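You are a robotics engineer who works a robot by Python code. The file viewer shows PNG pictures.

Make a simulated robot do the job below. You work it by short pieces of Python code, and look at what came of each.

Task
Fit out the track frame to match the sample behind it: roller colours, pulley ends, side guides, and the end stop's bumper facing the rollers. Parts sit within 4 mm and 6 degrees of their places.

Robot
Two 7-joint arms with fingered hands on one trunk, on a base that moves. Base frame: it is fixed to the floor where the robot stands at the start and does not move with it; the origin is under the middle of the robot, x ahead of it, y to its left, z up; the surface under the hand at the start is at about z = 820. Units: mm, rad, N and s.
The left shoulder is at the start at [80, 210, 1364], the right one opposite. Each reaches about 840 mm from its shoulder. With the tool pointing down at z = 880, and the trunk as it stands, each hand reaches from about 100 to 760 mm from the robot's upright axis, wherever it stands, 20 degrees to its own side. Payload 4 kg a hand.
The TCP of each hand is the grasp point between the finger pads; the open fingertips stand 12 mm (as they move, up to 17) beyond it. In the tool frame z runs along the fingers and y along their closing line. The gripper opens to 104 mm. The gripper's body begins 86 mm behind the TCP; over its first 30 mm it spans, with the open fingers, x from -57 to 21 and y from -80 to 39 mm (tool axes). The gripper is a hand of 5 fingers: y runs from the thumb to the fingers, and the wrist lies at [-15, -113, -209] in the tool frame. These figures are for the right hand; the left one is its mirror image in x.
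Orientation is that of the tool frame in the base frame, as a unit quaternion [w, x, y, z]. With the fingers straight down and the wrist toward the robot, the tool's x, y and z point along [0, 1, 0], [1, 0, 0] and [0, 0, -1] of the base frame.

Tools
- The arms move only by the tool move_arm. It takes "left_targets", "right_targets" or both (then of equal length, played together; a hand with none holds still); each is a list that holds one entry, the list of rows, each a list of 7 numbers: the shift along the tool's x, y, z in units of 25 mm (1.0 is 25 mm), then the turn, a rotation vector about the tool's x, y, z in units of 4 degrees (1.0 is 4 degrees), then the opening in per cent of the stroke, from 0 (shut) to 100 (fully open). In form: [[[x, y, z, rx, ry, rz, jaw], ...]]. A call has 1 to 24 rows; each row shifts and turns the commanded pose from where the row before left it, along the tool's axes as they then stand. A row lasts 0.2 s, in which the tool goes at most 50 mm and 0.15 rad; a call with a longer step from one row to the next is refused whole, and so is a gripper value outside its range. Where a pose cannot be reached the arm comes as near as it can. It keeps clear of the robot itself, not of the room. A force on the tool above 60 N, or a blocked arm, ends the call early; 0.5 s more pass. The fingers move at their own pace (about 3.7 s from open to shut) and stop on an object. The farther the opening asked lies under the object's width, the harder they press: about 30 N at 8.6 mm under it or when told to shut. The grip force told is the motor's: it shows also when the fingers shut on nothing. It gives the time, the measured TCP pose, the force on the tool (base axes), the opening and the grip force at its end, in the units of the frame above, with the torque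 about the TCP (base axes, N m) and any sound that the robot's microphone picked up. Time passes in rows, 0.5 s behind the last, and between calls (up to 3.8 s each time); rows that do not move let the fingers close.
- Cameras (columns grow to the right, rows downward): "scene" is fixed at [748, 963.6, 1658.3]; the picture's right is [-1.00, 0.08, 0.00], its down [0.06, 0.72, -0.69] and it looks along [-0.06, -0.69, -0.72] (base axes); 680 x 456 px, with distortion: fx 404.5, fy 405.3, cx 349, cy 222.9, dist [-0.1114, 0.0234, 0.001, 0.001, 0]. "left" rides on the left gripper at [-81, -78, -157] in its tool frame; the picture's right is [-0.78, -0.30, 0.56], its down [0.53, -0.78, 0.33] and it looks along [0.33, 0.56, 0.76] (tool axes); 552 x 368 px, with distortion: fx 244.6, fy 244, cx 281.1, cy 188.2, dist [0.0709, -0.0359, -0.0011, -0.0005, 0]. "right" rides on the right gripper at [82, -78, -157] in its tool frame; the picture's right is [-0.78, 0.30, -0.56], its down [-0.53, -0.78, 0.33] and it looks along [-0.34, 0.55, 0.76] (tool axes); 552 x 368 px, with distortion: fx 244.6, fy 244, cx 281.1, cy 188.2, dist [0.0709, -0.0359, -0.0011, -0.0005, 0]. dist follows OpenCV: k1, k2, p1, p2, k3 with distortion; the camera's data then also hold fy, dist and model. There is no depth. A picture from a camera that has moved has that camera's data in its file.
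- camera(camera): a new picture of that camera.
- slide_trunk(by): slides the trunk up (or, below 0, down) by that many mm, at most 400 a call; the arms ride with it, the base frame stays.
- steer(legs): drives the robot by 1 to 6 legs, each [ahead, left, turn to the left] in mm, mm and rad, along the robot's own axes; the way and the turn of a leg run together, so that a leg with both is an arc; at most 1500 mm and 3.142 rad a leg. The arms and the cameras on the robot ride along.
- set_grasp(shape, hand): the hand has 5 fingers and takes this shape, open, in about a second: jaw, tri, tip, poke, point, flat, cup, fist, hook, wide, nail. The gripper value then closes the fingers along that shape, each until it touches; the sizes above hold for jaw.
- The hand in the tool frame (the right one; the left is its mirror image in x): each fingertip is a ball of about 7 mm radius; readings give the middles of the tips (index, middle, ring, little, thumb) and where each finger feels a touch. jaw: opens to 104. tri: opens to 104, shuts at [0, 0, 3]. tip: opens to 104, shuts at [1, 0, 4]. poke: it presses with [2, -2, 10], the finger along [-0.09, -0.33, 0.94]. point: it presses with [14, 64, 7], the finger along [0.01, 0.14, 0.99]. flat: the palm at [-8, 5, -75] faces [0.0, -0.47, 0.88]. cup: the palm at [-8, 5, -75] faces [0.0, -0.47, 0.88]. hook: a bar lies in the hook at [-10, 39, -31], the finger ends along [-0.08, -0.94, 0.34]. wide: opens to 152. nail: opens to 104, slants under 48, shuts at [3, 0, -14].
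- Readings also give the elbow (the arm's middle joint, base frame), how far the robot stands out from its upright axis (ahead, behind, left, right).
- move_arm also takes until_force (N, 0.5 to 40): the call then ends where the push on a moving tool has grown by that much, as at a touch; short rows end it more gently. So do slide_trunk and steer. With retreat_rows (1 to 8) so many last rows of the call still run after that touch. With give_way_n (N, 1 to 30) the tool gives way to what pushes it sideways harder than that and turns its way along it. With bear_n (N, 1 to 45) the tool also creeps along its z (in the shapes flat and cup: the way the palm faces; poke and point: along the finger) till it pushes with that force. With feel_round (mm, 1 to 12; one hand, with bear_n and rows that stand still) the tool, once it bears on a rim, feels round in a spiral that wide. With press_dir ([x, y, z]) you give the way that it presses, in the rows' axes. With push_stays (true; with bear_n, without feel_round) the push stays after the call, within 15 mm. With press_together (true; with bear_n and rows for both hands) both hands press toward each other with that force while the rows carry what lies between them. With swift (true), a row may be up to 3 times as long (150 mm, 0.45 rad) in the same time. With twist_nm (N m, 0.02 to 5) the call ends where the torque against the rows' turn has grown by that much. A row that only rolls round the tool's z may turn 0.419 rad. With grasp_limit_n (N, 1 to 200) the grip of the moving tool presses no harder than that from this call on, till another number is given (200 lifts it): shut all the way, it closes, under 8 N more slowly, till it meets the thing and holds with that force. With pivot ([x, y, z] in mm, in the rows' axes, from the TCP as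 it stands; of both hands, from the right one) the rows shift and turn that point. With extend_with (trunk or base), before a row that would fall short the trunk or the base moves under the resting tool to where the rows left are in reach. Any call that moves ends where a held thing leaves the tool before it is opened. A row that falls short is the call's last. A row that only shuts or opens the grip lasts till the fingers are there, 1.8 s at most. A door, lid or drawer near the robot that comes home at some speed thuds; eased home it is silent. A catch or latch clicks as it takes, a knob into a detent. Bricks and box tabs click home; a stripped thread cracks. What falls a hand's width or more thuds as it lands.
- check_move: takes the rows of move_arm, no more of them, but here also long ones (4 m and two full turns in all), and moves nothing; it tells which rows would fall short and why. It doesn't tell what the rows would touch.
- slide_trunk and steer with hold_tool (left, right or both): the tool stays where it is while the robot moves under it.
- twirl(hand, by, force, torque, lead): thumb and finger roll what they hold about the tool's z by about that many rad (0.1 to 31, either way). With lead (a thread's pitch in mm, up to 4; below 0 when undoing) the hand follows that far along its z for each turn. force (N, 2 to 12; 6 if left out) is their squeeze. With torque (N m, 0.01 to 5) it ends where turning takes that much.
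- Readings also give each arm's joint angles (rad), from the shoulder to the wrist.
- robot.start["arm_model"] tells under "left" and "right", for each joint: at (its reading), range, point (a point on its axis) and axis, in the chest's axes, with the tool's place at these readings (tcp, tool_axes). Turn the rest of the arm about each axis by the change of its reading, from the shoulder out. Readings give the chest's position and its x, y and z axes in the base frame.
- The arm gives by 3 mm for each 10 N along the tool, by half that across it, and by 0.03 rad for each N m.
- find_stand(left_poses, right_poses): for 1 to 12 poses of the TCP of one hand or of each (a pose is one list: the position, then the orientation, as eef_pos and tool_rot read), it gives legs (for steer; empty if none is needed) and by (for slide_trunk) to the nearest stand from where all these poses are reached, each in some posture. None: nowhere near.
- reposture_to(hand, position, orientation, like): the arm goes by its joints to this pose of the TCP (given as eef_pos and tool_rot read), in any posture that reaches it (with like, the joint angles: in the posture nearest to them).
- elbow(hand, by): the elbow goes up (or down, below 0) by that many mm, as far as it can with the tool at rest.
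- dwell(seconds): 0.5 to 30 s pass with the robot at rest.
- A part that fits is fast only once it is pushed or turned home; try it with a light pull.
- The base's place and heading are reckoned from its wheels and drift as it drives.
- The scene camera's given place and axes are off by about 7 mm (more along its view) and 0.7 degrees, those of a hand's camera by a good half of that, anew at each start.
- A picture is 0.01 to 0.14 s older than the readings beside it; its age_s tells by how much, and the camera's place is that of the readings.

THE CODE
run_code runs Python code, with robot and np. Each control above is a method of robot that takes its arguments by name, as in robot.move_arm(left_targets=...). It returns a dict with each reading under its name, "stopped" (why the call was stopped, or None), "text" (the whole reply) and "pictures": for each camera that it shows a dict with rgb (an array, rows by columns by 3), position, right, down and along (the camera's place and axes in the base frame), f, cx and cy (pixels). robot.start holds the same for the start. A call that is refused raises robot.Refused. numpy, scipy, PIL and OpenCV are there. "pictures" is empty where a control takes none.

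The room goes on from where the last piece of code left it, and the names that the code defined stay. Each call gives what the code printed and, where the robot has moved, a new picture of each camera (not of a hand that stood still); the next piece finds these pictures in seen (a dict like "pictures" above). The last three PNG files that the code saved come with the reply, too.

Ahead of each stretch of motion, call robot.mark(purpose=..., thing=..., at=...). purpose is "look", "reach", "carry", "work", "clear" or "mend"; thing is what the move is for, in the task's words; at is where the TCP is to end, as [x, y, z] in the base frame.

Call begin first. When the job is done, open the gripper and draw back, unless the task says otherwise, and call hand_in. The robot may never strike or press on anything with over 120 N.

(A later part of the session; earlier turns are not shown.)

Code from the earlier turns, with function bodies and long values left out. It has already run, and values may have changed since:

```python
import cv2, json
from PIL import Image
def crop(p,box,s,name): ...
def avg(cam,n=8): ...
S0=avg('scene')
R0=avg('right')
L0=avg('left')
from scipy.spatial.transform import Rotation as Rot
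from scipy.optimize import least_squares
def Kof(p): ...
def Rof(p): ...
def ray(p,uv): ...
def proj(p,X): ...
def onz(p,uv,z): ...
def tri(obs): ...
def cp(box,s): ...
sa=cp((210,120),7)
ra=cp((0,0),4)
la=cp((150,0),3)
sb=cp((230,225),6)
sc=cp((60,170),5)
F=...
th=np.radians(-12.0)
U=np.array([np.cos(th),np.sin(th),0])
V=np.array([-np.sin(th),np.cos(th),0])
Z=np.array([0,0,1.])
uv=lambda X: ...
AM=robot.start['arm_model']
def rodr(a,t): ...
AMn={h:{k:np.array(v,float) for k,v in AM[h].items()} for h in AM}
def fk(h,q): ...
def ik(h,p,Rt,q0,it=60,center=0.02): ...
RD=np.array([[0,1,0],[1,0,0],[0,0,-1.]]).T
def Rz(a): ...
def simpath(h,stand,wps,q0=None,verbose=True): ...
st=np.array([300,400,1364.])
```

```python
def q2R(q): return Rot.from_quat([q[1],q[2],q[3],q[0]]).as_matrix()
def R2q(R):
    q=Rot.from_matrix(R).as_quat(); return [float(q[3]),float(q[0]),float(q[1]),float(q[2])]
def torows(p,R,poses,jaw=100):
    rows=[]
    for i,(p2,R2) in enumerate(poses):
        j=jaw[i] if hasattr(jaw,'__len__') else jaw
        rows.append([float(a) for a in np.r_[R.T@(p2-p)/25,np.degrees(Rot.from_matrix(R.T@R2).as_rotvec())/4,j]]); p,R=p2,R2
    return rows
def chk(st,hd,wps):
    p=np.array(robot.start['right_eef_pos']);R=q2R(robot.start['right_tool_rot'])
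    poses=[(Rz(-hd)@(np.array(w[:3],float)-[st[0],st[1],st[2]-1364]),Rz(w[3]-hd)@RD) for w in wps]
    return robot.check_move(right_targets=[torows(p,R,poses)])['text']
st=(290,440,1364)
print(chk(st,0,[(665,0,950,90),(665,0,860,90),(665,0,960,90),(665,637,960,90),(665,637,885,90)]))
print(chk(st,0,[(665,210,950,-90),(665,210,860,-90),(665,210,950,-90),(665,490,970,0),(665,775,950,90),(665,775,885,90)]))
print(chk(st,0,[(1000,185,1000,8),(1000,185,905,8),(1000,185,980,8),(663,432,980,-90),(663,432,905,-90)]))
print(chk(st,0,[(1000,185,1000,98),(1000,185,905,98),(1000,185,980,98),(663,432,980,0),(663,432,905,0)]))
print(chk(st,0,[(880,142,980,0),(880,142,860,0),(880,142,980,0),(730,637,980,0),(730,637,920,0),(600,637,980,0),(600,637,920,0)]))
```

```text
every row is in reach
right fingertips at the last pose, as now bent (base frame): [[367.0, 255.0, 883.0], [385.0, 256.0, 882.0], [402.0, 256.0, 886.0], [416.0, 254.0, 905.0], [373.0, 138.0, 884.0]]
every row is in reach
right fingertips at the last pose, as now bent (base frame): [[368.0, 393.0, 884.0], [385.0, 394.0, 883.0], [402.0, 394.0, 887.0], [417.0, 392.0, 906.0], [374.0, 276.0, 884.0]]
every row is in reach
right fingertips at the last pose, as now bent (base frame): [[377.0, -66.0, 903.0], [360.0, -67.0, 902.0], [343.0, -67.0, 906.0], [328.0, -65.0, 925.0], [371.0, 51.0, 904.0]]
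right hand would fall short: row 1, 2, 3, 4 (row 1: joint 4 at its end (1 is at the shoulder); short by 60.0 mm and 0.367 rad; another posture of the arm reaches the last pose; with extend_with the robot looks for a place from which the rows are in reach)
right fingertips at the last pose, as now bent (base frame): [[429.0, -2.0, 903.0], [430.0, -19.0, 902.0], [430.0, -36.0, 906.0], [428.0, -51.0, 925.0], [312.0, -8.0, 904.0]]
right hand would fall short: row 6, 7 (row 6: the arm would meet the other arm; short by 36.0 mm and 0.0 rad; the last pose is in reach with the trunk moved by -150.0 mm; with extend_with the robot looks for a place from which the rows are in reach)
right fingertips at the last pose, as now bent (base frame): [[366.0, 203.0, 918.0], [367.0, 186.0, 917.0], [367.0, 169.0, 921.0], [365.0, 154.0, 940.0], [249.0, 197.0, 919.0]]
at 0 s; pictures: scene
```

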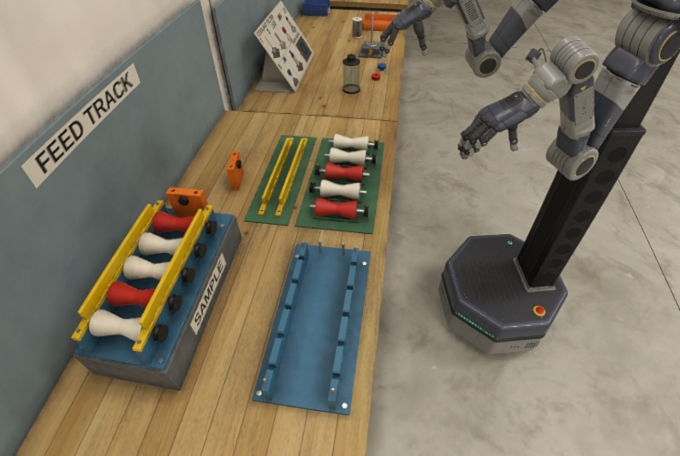

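```python
tgt=290*U+435*V
d=Rz(6)@(tgt-[-1.3,-0.6,0])/0.998
robot.mark(purpose="reach",thing="rollers and track frame",at=list(map(float,tgt+512*U-162*V+1158*Z)))
cur=robot.steer(legs=[[float(d[0]),float(d[1]),float(th)]])
print(cur['text'])
S1=avg('scene'); R1=avg('right'); L1=avg('left'); st1=cur
```

```text
t: 3.5
left_eef_pos: [811.5, 544.8, 1130.9]
left_tool_rot: [0.0, 0.776, 0.631, -0.002]
left_force: [0.5, -0.2, 0.3]
left_moment: [0.02, -0.03, 0.02]
left_grip_width: 103.6
left_gripper_force: 0.0
left_shape: jaw
left_fingertips: [[-6.4, 58.3, 3.9], [11.2, 58.5, 4.1], [27.5, 60.3, 0.1], [43.4, 57.0, -18.9], [0.4, -59.1, 1.8]]
left_joint angles: [0.3, 0.325, 0.061, 2.279, 0.215, -1.984, -0.213]
left_elbow: [567.0, 558.5, 1074.5]
right_eef_pos: [836.3, 100.1, 1158.6]
right_tool_rot: [-0.002, 0.776, 0.63, -0.001]
right_force: [-0.1, -0.4, 0.0]
right_moment: [0.03, -0.02, -0.01]
right_grip_width: 103.6
right_gripper_force: 0.0
right_shape: jaw
right_fingertips: [[6.4, 58.2, 3.2], [-10.4, 58.8, 3.6], [-27.3, 58.5, -0.1], [-43.7, 57.2, -18.8], [0.6, -59.3, 2.4]]
right_joint angles: [0.065, 0.646, -0.202, 1.899, 0.04, -1.892, 0.166]
right_elbow: [561.2, 92.3, 1111.0]
trunk travel left (down, up): [-739.0, 101.0]
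robot x, y, heading: [369.5, 360.0, -0.211]
stands out: [588.0, 270.0, 332.0, 278.0]
chest position: [372.2, 362.8, 1364.8]
chest axes: [[0.979, -0.2038, -0.0028], [0.2038, 0.979, -0.0008], [0.0029, 0.0002, 1.0]]
at 4 s; pictures: scene, right, left
```

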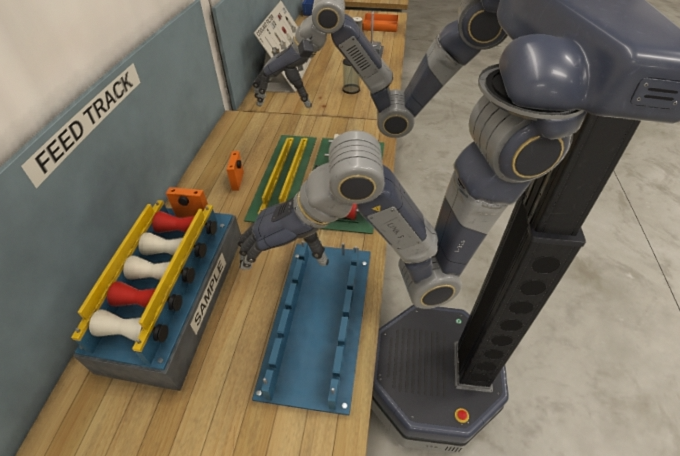

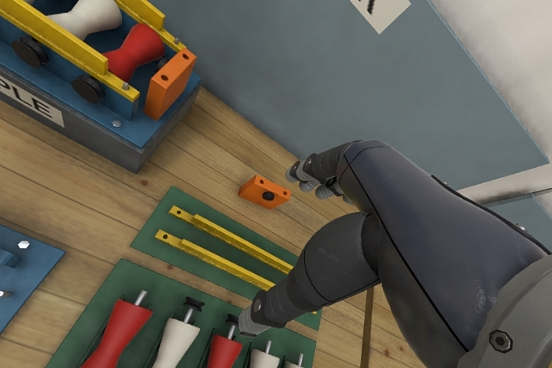

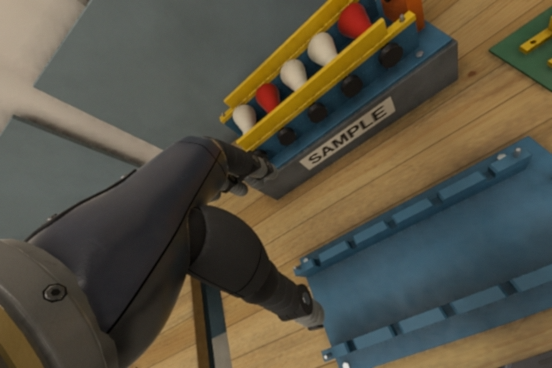

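```python
crop(R1,(0,160,340,368),4,'a.png')
crop(L1,(280,120,552,368),5,'b.png')
crop(R1,(0,0,220,180),6,'c.png')
```

```text
at 4 s; pictures: a.png, b.png, c.png
```

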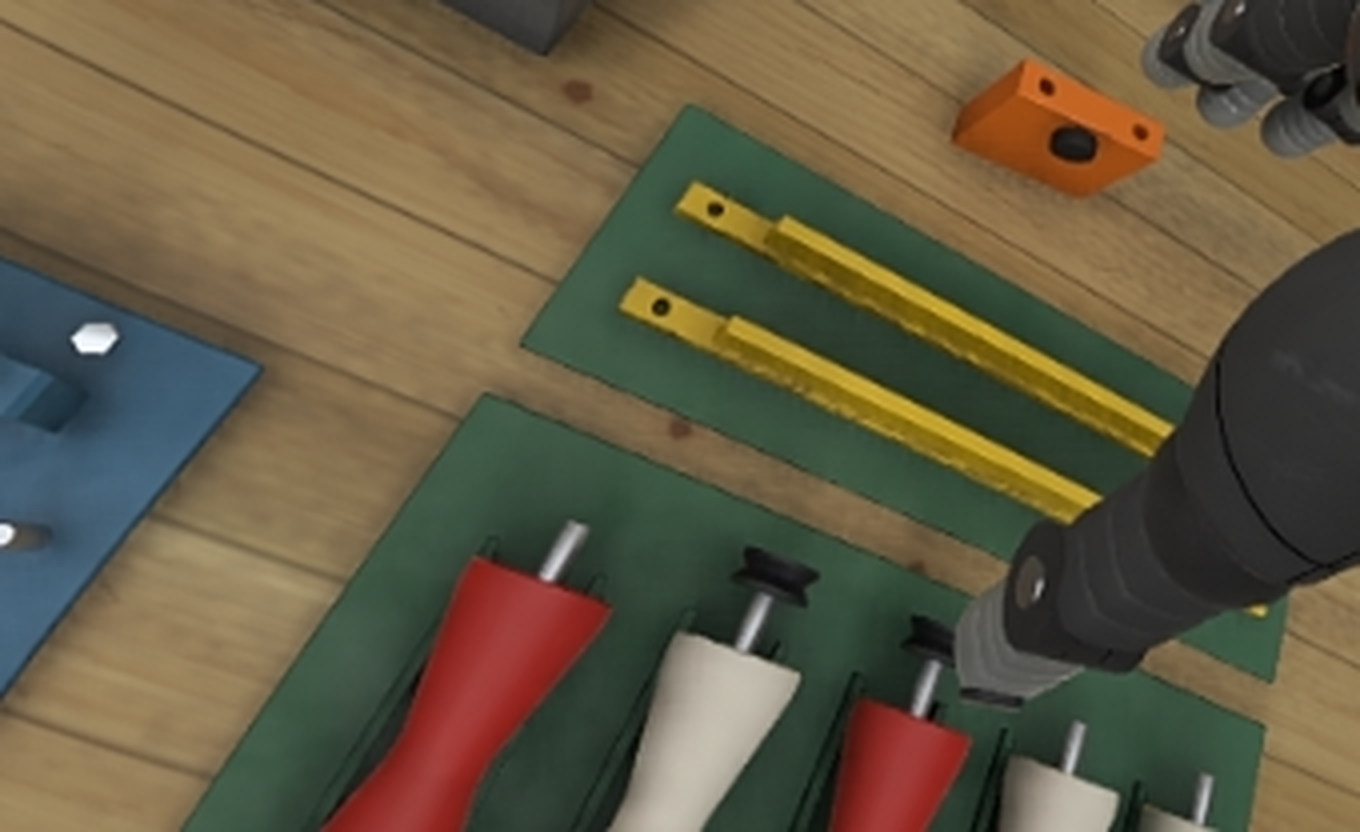

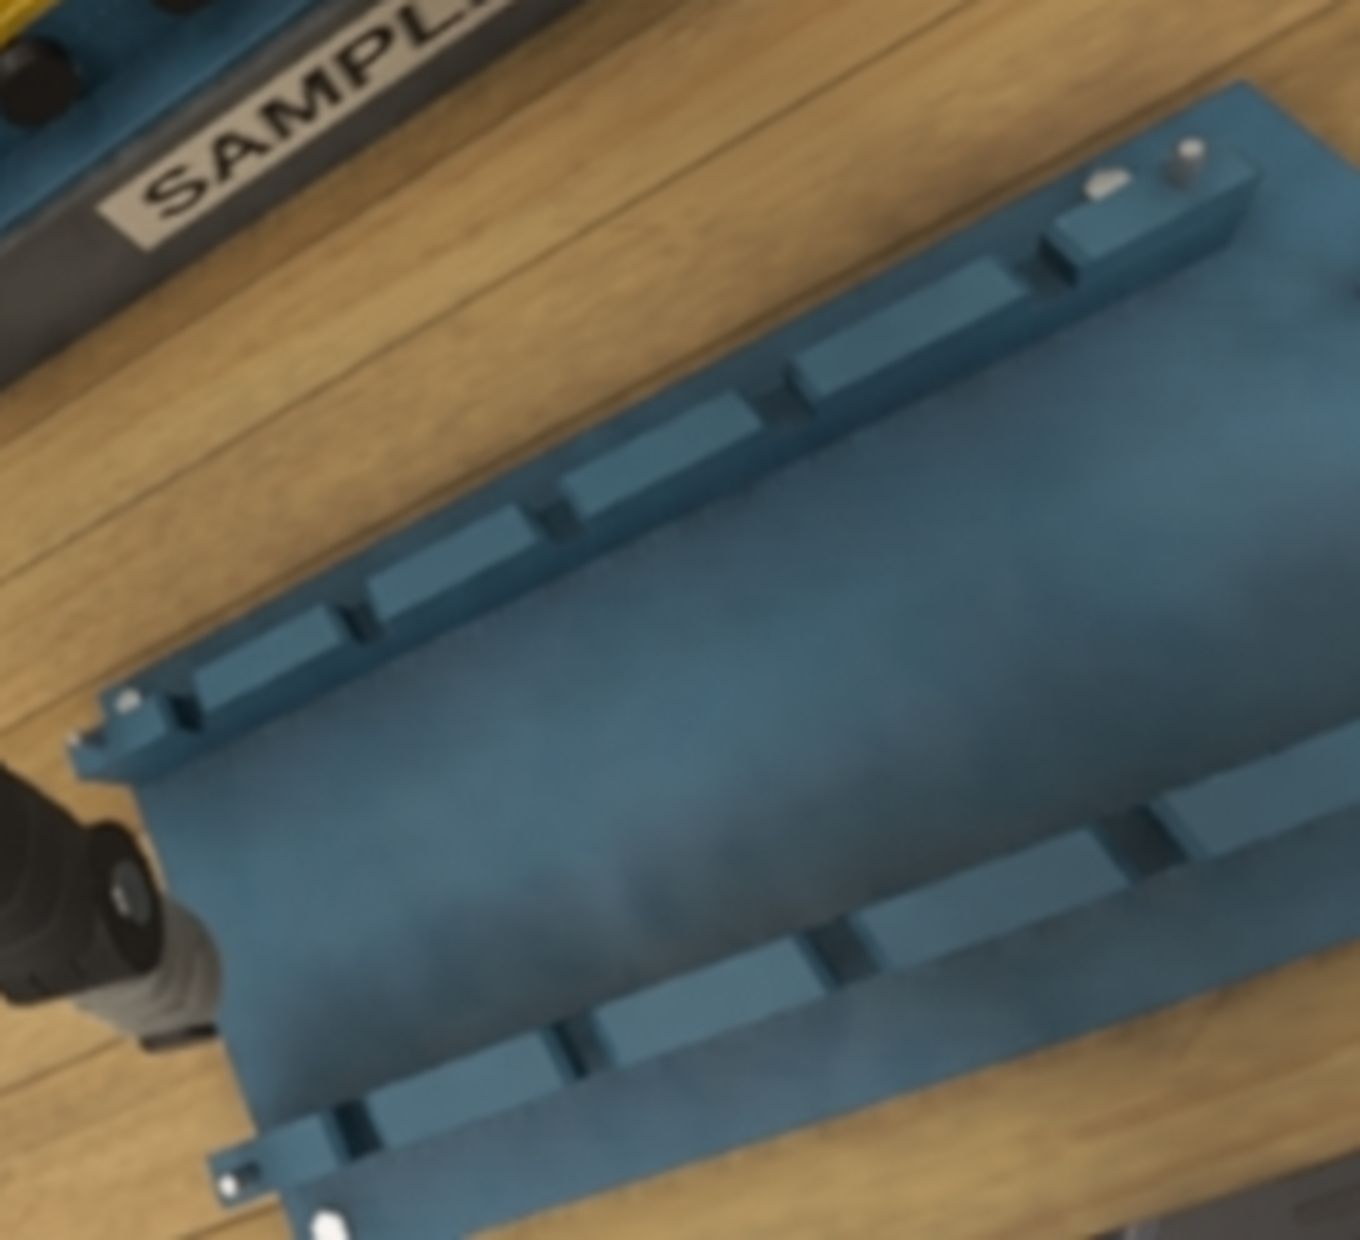

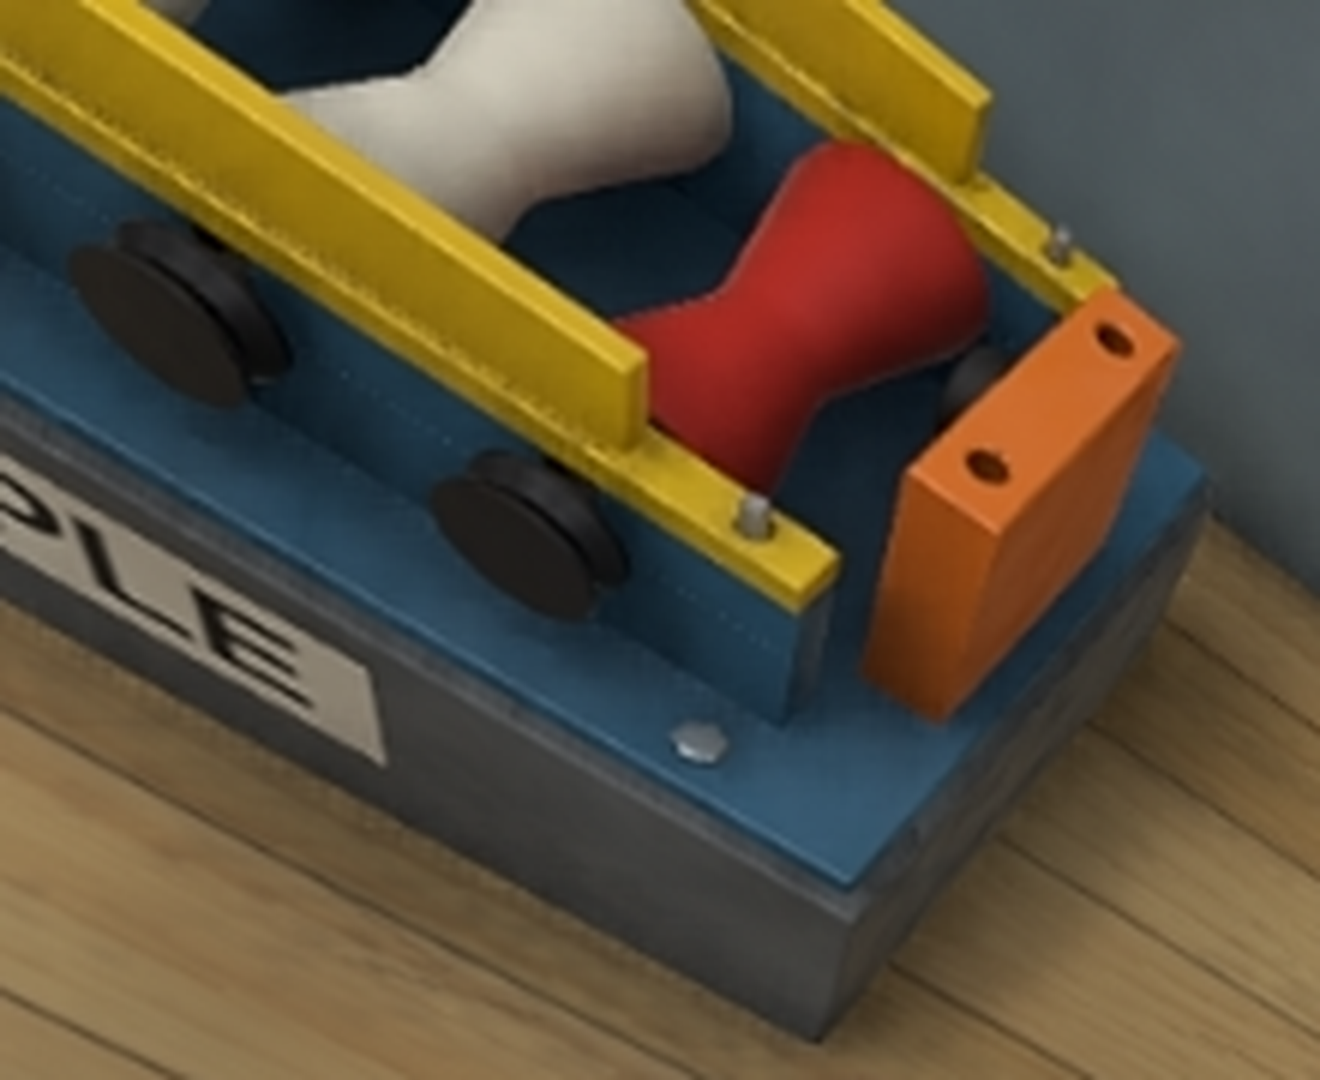

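```python
T=np.array([U,V,Z])  # base -> bench coordinates
def tb(p,cam,stand=1):
    q=dict(p); q['position']=T@np.array(p['position']); 
    for k in('right','down','along'): q[k]=T@np.array(p[k])
    q['cam']=cam; q['stand']=stand; return q
IM={'S0':tb(S0,'scene',0),'R0':tb(R0,'right',0),'L0':tb(L0,'left',0),'R1':tb(R1,'right'),'L1':tb(L1,'left'),'S1':tb(S1,'scene',0)}
def corr(p,P):
    R=Rof(p); c=P['c_'+p['cam']]
    pos=p['position']+R@c[:3]; R=R@Rot.from_rotvec(np.radians(c[3:])).as_matrix()
    if p['stand']==0:
        D=Rz(P['drift'][2]); c0=np.array([290,435,0.]); pos=D@(pos-c0)+c0+[P['drift'][0],P['drift'][1],0]; R=D@R
    q=dict(p); q['position']=pos; q['right'],q['down'],q['along']=R.T; return q
nm={id(S0):'S0',id(R0):'R0',id(L0):'L0'}
OB={k:[(nm[id(p)],u) for p,u in o] for k,o in F.items()}
r1=cp((0,160),4); l1=cp((280,120),5); r1c=cp((0,0),6)
for k,u in {'mat1_fl':(486,392),'mat1_fr':(1267,727),'mat2_nl':(522,344),'mat2_fl':(689,102),'mat2_nr':(1273,682),'g1_hl':(660,306),'g2_hl':(715,209),'st_hl':(1047,87),'st_hr':(1140,132),'knot1':(680,429),'knot2':(578,91),'fr_fr':(262,368),'spin_f':(3,534)}.items(): OB[k].append(('R1',r1(*u)))
OB['fr_fr'].append(('L1',l1(1241,79))); OB['pin_fr'].append(('L1',l1(1191,150)))
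OB['pin_nl']=[('S0',sb(617,987)),('L1',l1(229,1185))]
OB['pin_fl']=[('S0',sb(207,928)),('L1',l1(73,740))]
OB['bolt_nl']=[('S0',sb(687,1083)),('L1',l1(329,1229))]
OB['fr_fl']=[('S0',sb(135,1048)),('L1',l1(99,692))]
OB['samp_nr']=[('S0',sc(908,340)),('R1',r1c(818,1044)),('L0',la(429,201))]
ZG={'mat':['mat1_nl','mat1_fl','mat1_nr','mat1_fr','mat2_nl','mat2_fl','mat2_nr','mat2_fr'],'g':['g1_hl','g2_hl','g1_hr','g2_hr'],'st':['st_hl','st_hr'],'t':['knot1','knot2','samp_nr'],'pl':['fr_fr','fr_nr','fr_fl'],'pin':['pin_fr','pin_nr','pin_nl','pin_fl'],'spin':['spin_f','spin_n'],'bolt':['bolt_nr','bolt_nl']}
zg={k:g for g in ZG for k in ZG[g]}
def solve(P,free,fun,loss='linear',cov=True,nf=40):
    sz=[np.size(P[k]) for k in free]
    def un(x):
        Q=dict(P);i=0
        for k,s in zip(free,sz): Q[k]=x[i:i+s].copy() if np.ndim(P[k]) else float(x[i]); i+=s
        return Q
    x0=np.concatenate([np.atleast_1d(np.array(P[k],float)) for k in free])
    r=least_squares(lambda d:fun(un(x0+d)),np.zeros(len(x0)),loss=loss,max_nfev=nf,x_scale='jac',diff_step=None)
    sd=np.sqrt(np.diag(np.linalg.pinv(r.jac.T@r.jac)))
    return un(x0+r.x),un(sd),r
P={'c_scene':np.zeros(6),'c_right':np.zeros(6),'c_left':np.zeros(6),'drift':np.zeros(3)}
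for k,o in OB.items():
    X=tri([(IM[n],u) for n,u in o])[0]; P[k]=X[:2]; P['z_'+zg[k]]=X[2]
def priors(P):
    return np.r_[P['c_scene']/[5,5,8,.5,.5,.5],P['c_right']/[2.5,2.5,4,.3,.3,.3],P['c_left']/[2.5,2.5,4,.3,.3,.3],P['drift']/[10,10,.6]]
def ptres(P):
    C={n:corr(IM[n],P) for n in set(n for o in OB.values() for n,_ in o)}
    return np.concatenate([(proj(C[n],np.r_[P[k],P['z_'+zg[k]]])[0]-u)/0.3 for k,o in OB.items() for n,u in o])
P,SD,r=solve(P,list(P),lambda P:np.r_[ptres(P),priors(P)])
for k in P: print(k,np.round(P[k],2),np.round(SD[k],2))
print(np.sqrt(np.mean(ptres(P)**2))*.3)
```

```text
c_scene [ 0.27 -1.19 -1.22 -0.85 -0.39 -0.4 ] [3.54 3.36 5.74 0.1  0.15 0.16]
c_right [-0.84 -0.49  1.24 -0.17  0.11  0.33] [2.13 1.97 2.58 0.13 0.16 0.13]
c_left [ 0.25 -0.18 -1.66 -0.26 -0.04 -0.02] [1.97 1.95 2.4  0.14 0.16 0.15]
drift [-8.95 -0.53  0.24] [2.21 2.47 0.08]
mat1_nl [561.9  352.73] [2.31 2.41]
z_mat 827.16 3.78
mat1_fl [780.76 357.18] [2.31 2.37]
mat1_nr [566.26 -72.66] [2.94 4.28]
mat1_fr [784.02 -70.5 ] [2.97 4.35]
mat2_nl [802.2  356.23] [2.36 2.37]
mat2_fl [931.06 358.  ] [2.78 2.44]
mat2_nr [805.64 -69.36] [3.02 4.35]
mat2_fr [933.61 -69.49] [3.49 4.41]
g1_hl [836.68 319.87] [2.47 2.49]
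z_g 838.2 3.75
g2_hl [886.54 322.87] [2.62 2.51]
g1_hr [840.49 -30.66] [3.08 4.11]
g2_hr [889.65 -27.8 ] [3.23 4.13]
st_hl [1001.63  221.09] [3.13 2.94]
z_st 908.15 3.47
st_hr [1011.5   161.92] [3.26 3.21]
knot1 [797.49 283.36] [2.42 2.61]
z_t 824.4 3.81
knot2 [910.2  400.05] [2.65 2.32]
fr_fr [759.72 423.15] [2.21 2.21]
z_pl 828.51 3.72
fr_nr [561.13 420.29] [2.28 2.26]
pin_fr [726.28 471.59] [2.12 2.03]
z_pin 899.45 3.36
pin_nr [594.93 470.49] [2.18 2.12]
spin_f [691.56 441.25] [2.15 2.14]
z_spin 872.82 3.53
spin_n [630.78 439.93] [2.19 2.17]
bolt_nr [571.74 466.23] [2.26 2.19]
z_bolt 834.13 3.72
pin_nl [590.64 821.71] [2.24 2.56]
pin_fl [723.63 823.52] [2.18 2.57]
bolt_nl [569.18 826.52] [2.32 2.63]
fr_fl [757.14 842.06] [2.28 2.71]
samp_nr [917.9  419.99] [2.66 2.29]
0.2581745895464329
at 4 s; pictures: none, as the robot has not moved
```

```python
from scipy.ndimage import map_coordinates, gaussian_filter
def box_edges(lo,hi,n=(2,2,2),which='tvb'):
    (x0,y0,z0),(x1,y1,z1)=lo,hi; E=[]
    for z,w in((z1,'t'),(z0,'b')):
        if w in which:
            E+=[((x0,y0,z),(x1,y0,z),n[0]),((x0,y1,z),(x1,y1,z),n[0]),((x0,y0,z),(x0,y1,z),n[1]),((x1,y0,z),(x1,y1,z),n[1])]
    if 'v' in which: E+=[((x,y,z0),(x,y,z1),n[2]) for x in(x0,x1) for y in(y0,y1)]
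    return segs(E)
def segs(E):
    a=np.array([e[0] for e in E],float);b=np.array([e[1] for e in E],float);n=np.array([e[2] for e in E])
    s=np.concatenate([(np.arange(k)+1)/(k+1) for k in n])[:,None]
    a=np.repeat(a,n,0);b=np.repeat(b,n,0)
    return a+(b-a)*s,(b-a)/np.linalg.norm(b-a,axis=1)[:,None]
def circ(c,r,ax,n):
    t=np.arange(n)*2*np.pi/n; e=np.eye(3); a,b=e[(ax+1)%3],e[(ax+2)%3]
    return np.array(c,float)+r*(np.outer(np.cos(t),a)+np.outer(np.sin(t),b)),np.outer(-np.sin(t),a)+np.outer(np.cos(t),b)
def cone(c0,ax,x0,r0,x1,r1,cam,n):
    e=np.eye(3); a,b=e[(ax+1)%3],e[(ax+2)%3]; c0=np.array(c0,float); c=cam-c0
    rc=r0+(r1-r0)*(c[ax]-x0)/(x1-x0); D=np.hypot(c@a,c@b); ph=np.arctan2(c@b,c@a); al=np.arccos(np.clip(rc/D,-1,1))
    return segs([(c0+e[ax]*x0+r0*(np.cos(t)*a+np.sin(t)*b),c0+e[ax]*x1+r1*(np.cos(t)*a+np.sin(t)*b),n) for t in(ph-al,ph+al)])
def cat(L): return np.vstack([l[0] for l in L]),np.vstack([l[1] for l in L])
def inbox(X,lo,hi,m=0.3): return np.all((X>np.array(lo)+m)&(X<np.array(hi)-m),-1)
# roller: x along the axle, pulley at -x
def roller_e(P,c):
    hl,re,rw,ww,ra_,al,p0,p1,pr=P['rd']; O=(0,0,0)
    return cat([circ((hl,0,0),re,0,28),circ((-hl,0,0),re,0,28),cone(O,0,ww,rw,hl,re,c,9),cone(O,0,-ww,rw,-hl,re,c,9),cone(O,0,hl,ra_,al,ra_,c,5),cone(O,0,-hl,ra_,-p0,ra_,c,5),circ((-p1,0,0),pr,0,20),circ((-p0,0,0),pr,0,20)])
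def roller_i(P,X):
    hl,re,rw,ww,ra_,al,p0,p1,pr=P['rd']; x=X[...,0]; r=np.hypot(X[...,1],X[...,2])+0.3
    return ((abs(x)<hl-.3)&(r<rw+(re-rw)*np.clip((abs(x)-ww)/(hl-ww),0,1)))|((x<al)&(x>-p0)&(r<ra_))|((x<-p0-.3)&(x>-p1+.3)&(r<pr))
# frame: origin at rail top, in the middle slot
def frame_b(P):
    g,w,pit,sw,L,pv,ph,sv,su,sh,h=P['fd']; B=[]
    for s in(-1,1):
        ys=[-L]+[i*pit+d*sw/2 for i in range(-2,3) for d in(-1,1)]+[L]
        for i in range(6): B.append(((s*g-w/2,ys[2*i],-18),(s*g+w/2,ys[2*i+1],0)))
    return B
def frame_e(P,c):
    g,w,pit,sw,L,pv,ph,sv,su,sh,h=P['fd']; pu,p0,p1=P['pd']; r1_,r2_=P['pr']
    E=[box_edges(lo,hi,(3,6,1),'t') for lo,hi in frame_b(P)]
    E.append(box_edges((-pu,p0,-h-4),(pu,p1,-h),(20,30,1),'t'))
    for s in(-1,1):
        E+=[cone((s*su,sv,0),2,-h+3,r2_,sh-3,r2_,c,8)]
        for t in(-1,1): E+=[cone((s*g,t*pv,0),2,0,r1_,ph-2,r1_,c,3)]
    return cat(E)
def frame_i(P,X):
    g,w,pit,sw,L,pv,ph,sv,su,sh,h=P['fd']; pu,p0,p1=P['pd']
    x,y,z=X[...,0],X[...,1],X[...,2]
    slot=(abs(y)<2.3*pit)&(abs((y+pit/2)%pit-pit/2)<sw/2+.3)&(z>-18)
    return ((abs(abs(x)-g)<w/2-.3)&(abs(y)<L-.3)&(z<-.3)&(z>-h-1)&~slot)|inbox(X,(-pu,p0,-h-4),(pu,p1,-h))
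# guide: origin on the flange top, y along it
def guide_e(P,c):
    w,L,t,fw,fl,fh,hv,hr=P['gd']
    return cat([box_edges((-w,-L,-t),(w,L,0),(3,60,1),'tb'),box_edges((-fw,-fl,0),(fw,fl,fh),(1,44,3),'tv'),circ((0,hv,0),hr,2,10),circ((0,-hv,0),hr,2,10)])
def guide_i(P,X):
    w,L,t,fw,fl,fh,hv,hr=P['gd']; return inbox(X,(-w,-L,-t),(w,L,0))|inbox(X,(-fw,-fl,-1),(fw,fl,fh))
# stop: origin on the top, x along its width, bumper at +y
def stop_e(P,c):
    w,t,h,hu,hr,bz,br,bt=P['sd']
    return cat([box_edges((-w,-t,-h),(w,t,0),(12,4,10)),circ((hu,0,0),hr,2,10),circ((-hu,0,0),hr,2,10),circ((0,t+bt,-bz),br,1,14),circ((0,t,-bz),br,1,14)])
def stop_i(P,X):
    w,t,h,hu,hr,bz,br,bt=P['sd']; return inbox(X,(-w,-t,-h),(w,t,0))|((X[...,1]>0)&(X[...,1]<t+bt-.3)&(np.hypot(X[...,0],X[...,2]+bz)<br-.3))
def mat1_e(P,c): a,b=P['m1d']; return box_edges((-a,-b,-2),(a,b,0),(14,24,1),'t')
def mat2_e(P,c): a,b=P['m2d']; return box_edges((-a,-b,-2),(a,b,0),(10,24,1),'t')
none_i=lambda P,X:np.zeros(X.shape[:-1],bool)
KIND={'r':(roller_e,roller_i),'f':(frame_e,frame_i),'g':(guide_e,guide_i),'s':(stop_e,stop_i),'m':(mat1_e,none_i),'n':(mat2_e,none_i)}
def opose(P,o):
    a=P[o]
    if len(a)==3: return np.r_[a[:2],P['Z'+o[0]]],Rz(a[2])
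    return np.array(a[:3]),Rz(a[3])@Rot.from_rotvec(np.radians([a[4],a[5],0])).as_matrix()
def oedges(P,o,C):
    t,R=opose(P,o); X,D=KIND[o[0]][0](P,R.T@(C['position']-t)); return X@R.T+t,D@R.T
HANDR=np.array([(282,172),(295,155),(350,136),(385,136),(440,178),(552,225),(552,368),(368,368),(376,285),(335,305),(270,333),(236,340),(236,312),(255,288),(290,270),(310,232),(345,212),(315,201),(296,190)])
def handmask(cam):
    m=np.zeros((368,552),np.uint8); pl=HANDR.copy()
    if cam=='left': pl[:,0]=562-pl[:,0]; pl[:,1]-=3; pl[5:7,0]=0
    cv2.fillPoly(m,[pl.astype(np.int32)],1); return cv2.dilate(m,np.ones((9,9)))>0
def measure(n,P,rng=2.5,thr=7,only=None):
    im=IM[n]; C=corr(im,P); img=im['rgb'].astype(float); H,W=img.shape[:2]; M={}
    for o in im['objs']:
        if only and o not in only: continue
        X,D=oedges(P,o,C); d=C['position']-X; d/=np.linalg.norm(d,axis=1)[:,None]
        ok=(-d@C['along'])>0.5
        Q=X[:,None]+d[:,None]*np.r_[0.8:12:0.8,12:170:2.][None,:,None]
        for o2 in im['objs']:
            t,R=opose(P,o2); ok&=~KIND[o2[0]][1](P,(Q-t)@R).any(1)
        u=proj(C,X); tg=proj(C,X+D*.2)-u; ln=np.linalg.norm(tg,axis=1); tg/=ln[:,None]+1e-12; nr=np.c_[-tg[:,1],tg[:,0]]
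        ok&=(u[:,0]>4)&(u[:,0]<W-5)&(u[:,1]>4)&(u[:,1]<H-5)
        idx=np.where(ok)[0]
        if im.get('mask') is not None: idx=idx[~im['mask'][u[idx,1].round().astype(int),u[idx,0].round().astype(int)]]
        if not len(idx): continue
        s=np.arange(-rng-.75,rng+.76,.25)
        pts=u[idx,None,None]+nr[idx,None,None]*s[None,:,None,None]+tg[idx,None,None]*np.array([-.8,0,.8])[None,None,:,None]
        pr=np.stack([map_coordinates(img[...,c],[pts[...,1],pts[...,0]],order=3,mode='nearest').mean(-1) for c in range(3)],-1)
        dg=pr[:,4:]-pr[:,:-4]; lum=dg@np.array([.3,.59,.11]); g=np.sqrt(2*lum**2+0.5*(dg**2).sum(-1)); sg=s[2:-2]
        pk=(g[:,1:-1]>=g[:,:-2])&(g[:,1:-1]>g[:,2:])
        sc_=g[:,1:-1]*pk*np.exp(-.5*(sg[1:-1]/(rng*.6))**2)
        k=sc_.argmax(1)+1; ar=np.arange(len(idx)); a,b,c=g[ar,k-1],g[ar,k],g[ar,k+1]
        off=sg[k]+.25*.5*(a-c)/(a-2*b+c-1e-9); good=(sc_.max(1)>0)&(b>thr)
        M[o]=dict(idx=idx[good],u=(u[idx]+nr[idx]*off[:,None])[good],n=nr[idx][good],w=np.clip(b[good]/25,0.3,1),vis=idx)
    return M
ME={}
def edres(P,names,only=None):
    out=[]
    for n in names:
        C=corr(IM[n],P)
        for o,m in ME[n].items():
            if (only and o not in only) or not len(m['idx']): continue
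            X,_=oedges(P,o,C); out.append(((proj(C,X[m['idx']])-m['u'])*m['n']).sum(1)*m['w']/0.4)
    return np.concatenate(out)
def overlay(n,P,box,s,name,objs=None):
    im=IM[n]; C=corr(im,P); a=Image.fromarray(im['rgb']).crop(box); a=np.array(a.resize((a.width*s,a.height*s),Image.LANCZOS))
    M=measure(n,P,only=objs)
    for o,m in M.items():
        X,_=oedges(P,o,C)
        for q in proj(C,X[m['vis']]): cv2.circle(a,tuple((((q-box[:2]+.5)*s-.5)*4).round().astype(int).tolist()),6,(0,255,255),-1,cv2.LINE_AA,2)
    Image.fromarray(a).save(name)
P.update(rd=np.array([54,25,14,3,4,78,78,90,17.]),fd=np.array([66,16,70,13,188,176,16,-206.5,30,-11,55.]),pd=np.array([99.5,-226,195.]),pr=np.array([2.5,3.]),
  gd=np.array([8,188,8,3,152,24,176,3.5]),sd=np.array([42,11,84,30,4,18,10,7.]),m1d=np.array([109.,213]),m2d=np.array([64.,213]),
  f=np.array([658.9,646.8,.55]),Zf=884.,Zr=852.,Zg=836.,Zs=908.,Zm=826.5,Zn=826.5,g1=np.array([838.6,144.6,.6]),g2=np.array([888.1,147.5,.5]),s=np.array([1006.5,191.5,99.5]),m=np.array([673,141.7,.55]),n=np.array([868,143.8,.55]))
C=corr(IM['S0'],P)
for i,(px,fl) in enumerate([((883,618),0),((911,487),180),((939,364),180),((963,256),0),((986,157),0)]):
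    P['r%d'%(i+1)]=np.r_[onz(C,sa(*px),852)[:2],fl+.5]; print(P['r%d'%(i+1)])
ALL=['f','m','n','g1','g2','s','r1','r2','r3','r4','r5']
for n in IM:
    IM[n]['objs']=list(ALL); IM[n]['mask']=None if n[0]=='S' else handmask(IM[n]['cam'])
overlay('R0',P,(0,0,300,270),4,'a.png'); overlay('L1',P,(280,120,552,368),4,'b.png'); overlay('S0',P,(210,120,400,425),4,'c.png')
```

```text
[673.23 296.11   0.5 ]
[674.5  216.54 180.5 ]
[675.09 134.37 180.5 ]
[675.95  55.42   0.5 ]
[676.36 -23.51   0.5 ]
at 4 s; pictures: a.png, b.png, c.png
```

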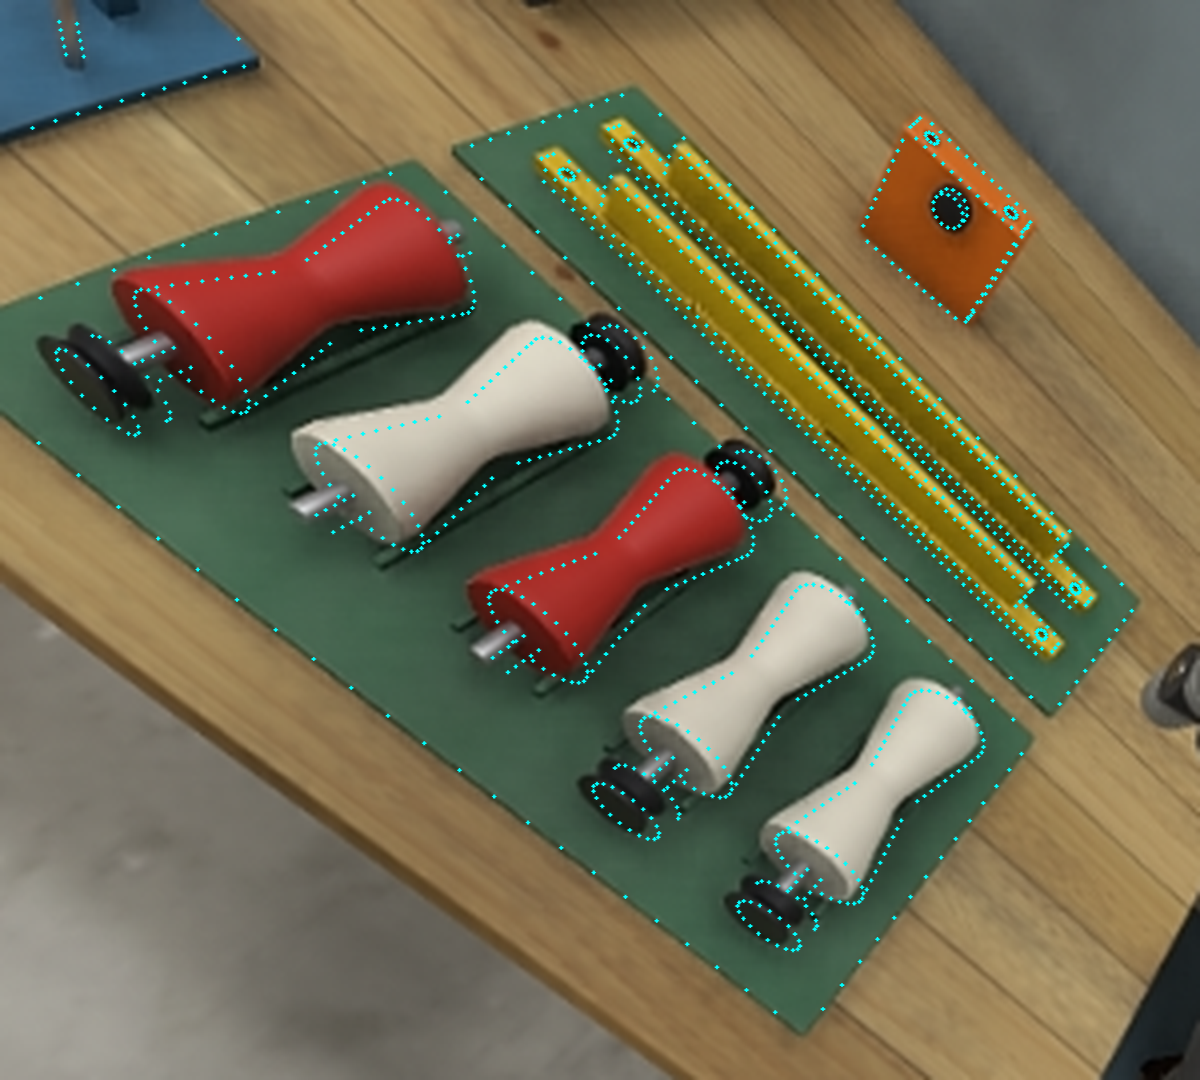

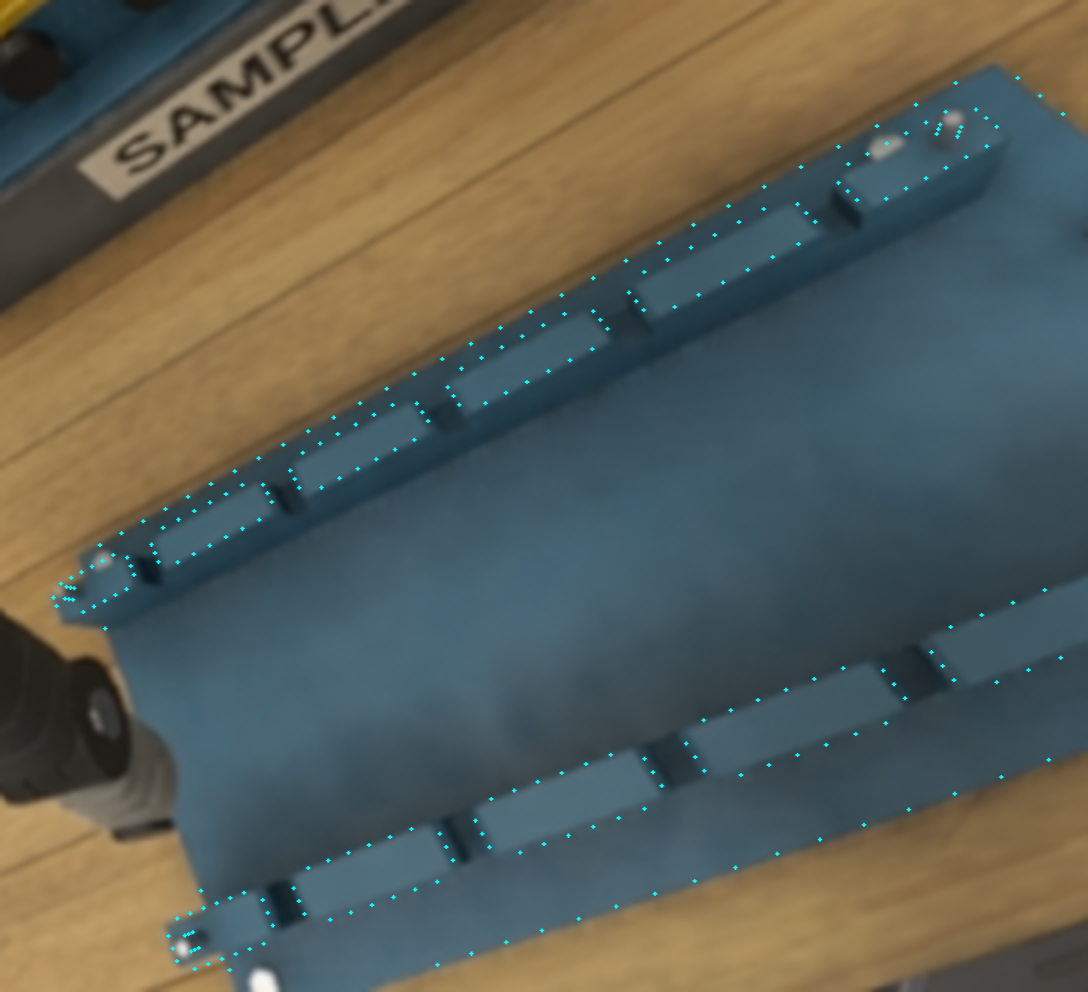

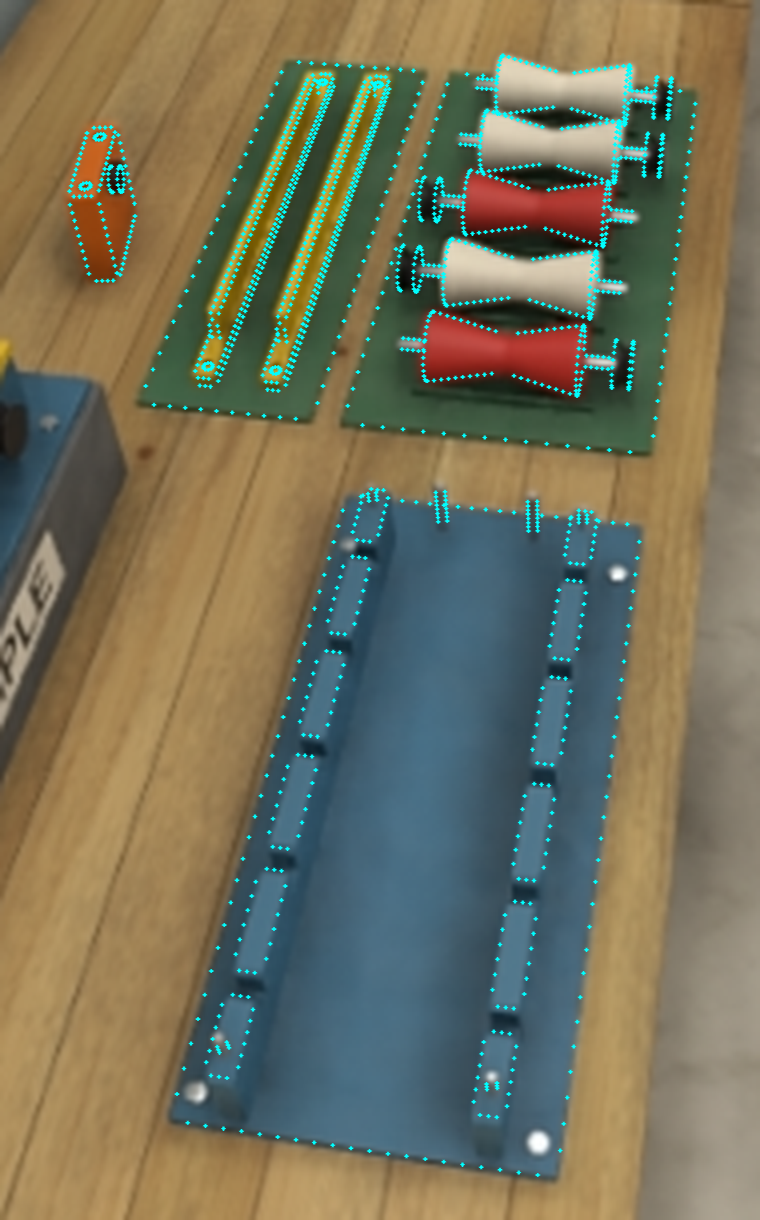

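```python
import time
P['Zr']=858.
for i in range(1,6): P['r%d'%i]=P['r%d'%i]+[-1,6+.6*i,0]
P['fd'][1]=14; P['Zf']=883.; P['fd'][0]=65.5; P['sd'][6]=12
DIM=['rd','fd','pd','pr','gd','sd','m1d','m2d']
D0={k:P[k].copy() for k in DIM}
def dimpr(P): return np.concatenate([(P[k]-D0[k])/1.5 for k in DIM])
def rob(r,c=1.5): return np.sign(r)*c*np.sqrt(np.log1p((r/c)**2))
N0=['S0','R0','L0','R1','L1']
t0=time.time()
for rng in(3,2,1.5):
    for n in N0: ME[n]=measure(n,P,rng)
    fr=['c_scene','c_right','c_left','drift']+ALL+['Zf','Zr','Zg','Zs','Zm','Zn']+DIM if rng<3 else ['r1','r2','r3','r4','r5','Zr']
    P,SD,r=solve(P,fr,lambda P:np.r_[rob(edres(P,N0))*.5,priors(P),dimpr(P)],nf=8)
    print(rng,np.median(abs(edres(P,N0)))*.4,time.time()-t0)
for k in fr: print(k,np.round(P[k],2),np.round(SD[k],2))
overlay('R0',P,(0,0,300,270),4,'a.png'); overlay('L1',P,(280,120,552,368),4,'b.png'); overlay('R1',P,(0,160,340,368),4,'c.png')
```

```text
3 0.5927121775972999 5.5745275020599365
2 0.21554861763500002 29.49941849708557
1.5 0.18486798447929859 53.61848521232605
c_scene [ 2.02  0.14  6.77 -0.76 -0.35 -0.34] [3.16 2.51 2.88 0.07 0.13 0.14]
c_right [ 0.41 -0.67  1.66 -0.34 -0.14  0.28] [1.86 1.85 2.4  0.1  0.1  0.13]
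c_left [-0.69  0.49 -0.98 -0.26  0.17 -0.03] [1.88 1.78 2.33 0.11 0.09 0.13]
drift [-7.41  0.84  0.32] [1.28 1.39 0.05]
f [657.79 647.19   0.48] [1.98 1.83 0.17]
m [672.08 143.45   0.52] [2.36 2.04 0.19]
n [866.16 145.34   0.4 ] [2.41 2.1  0.19]
g1 [836.23 145.33   0.46] [2.37 2.06 0.18]
g2 [885.75 148.5    0.42] [2.39 2.09 0.18]
s [1004.62  192.     99.26] [2.41 2.16 0.45]
r1 [670.62 301.69   0.85] [2.14 1.9  0.23]
r2 [671.65 223.64 180.64] [2.23 1.95 0.22]
r3 [672.29 142.85 180.07] [2.36 2.02 0.23]
r4 [673.06  62.82   0.64] [2.49 2.11 0.23]
r5 [673.79 -15.13   0.54] [2.63 2.2  0.28]
Zf 882.67 2.42
Zr 856.08 2.43
Zg 838.84 2.48
Zs 907.27 2.48
Zm 827.68 2.5
Zn 826.47 2.51
rd [55.65 26.   15.71  2.66  2.69 78.   77.67 90.11 16.58] [0.16 0.12 0.32 1.47 0.14 1.5  0.26 0.27 0.15]
fd [  65.05   14.01   69.47   12.05  188.5   175.34   16.   -205.69   30.11  -11.     54.75] [0.18 0.18 0.2  0.36 0.58 0.79 1.5  0.67 0.3  1.5  0.55]
pd [ 100.38 -226.57  194.2 ] [0.28 0.58 0.61]
pr [2.01 3.85] [0.34 0.23]
gd [  7.73 188.81   7.38   3.91 149.4   26.05 174.09   3.26] [0.14 0.5  0.3  0.1  0.46 0.24 0.47 0.19]
sd [44.58 10.97 83.11 29.96  4.27 16.72 12.43  8.04] [0.28 0.28 0.65 0.42 0.31 0.71 0.4  0.69]
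m1d [109.93 214.24] [0.3  0.54]
m2d [ 65.37 214.31] [0.25 0.56]
at 4 s; pictures: a.png, b.png, c.png
```

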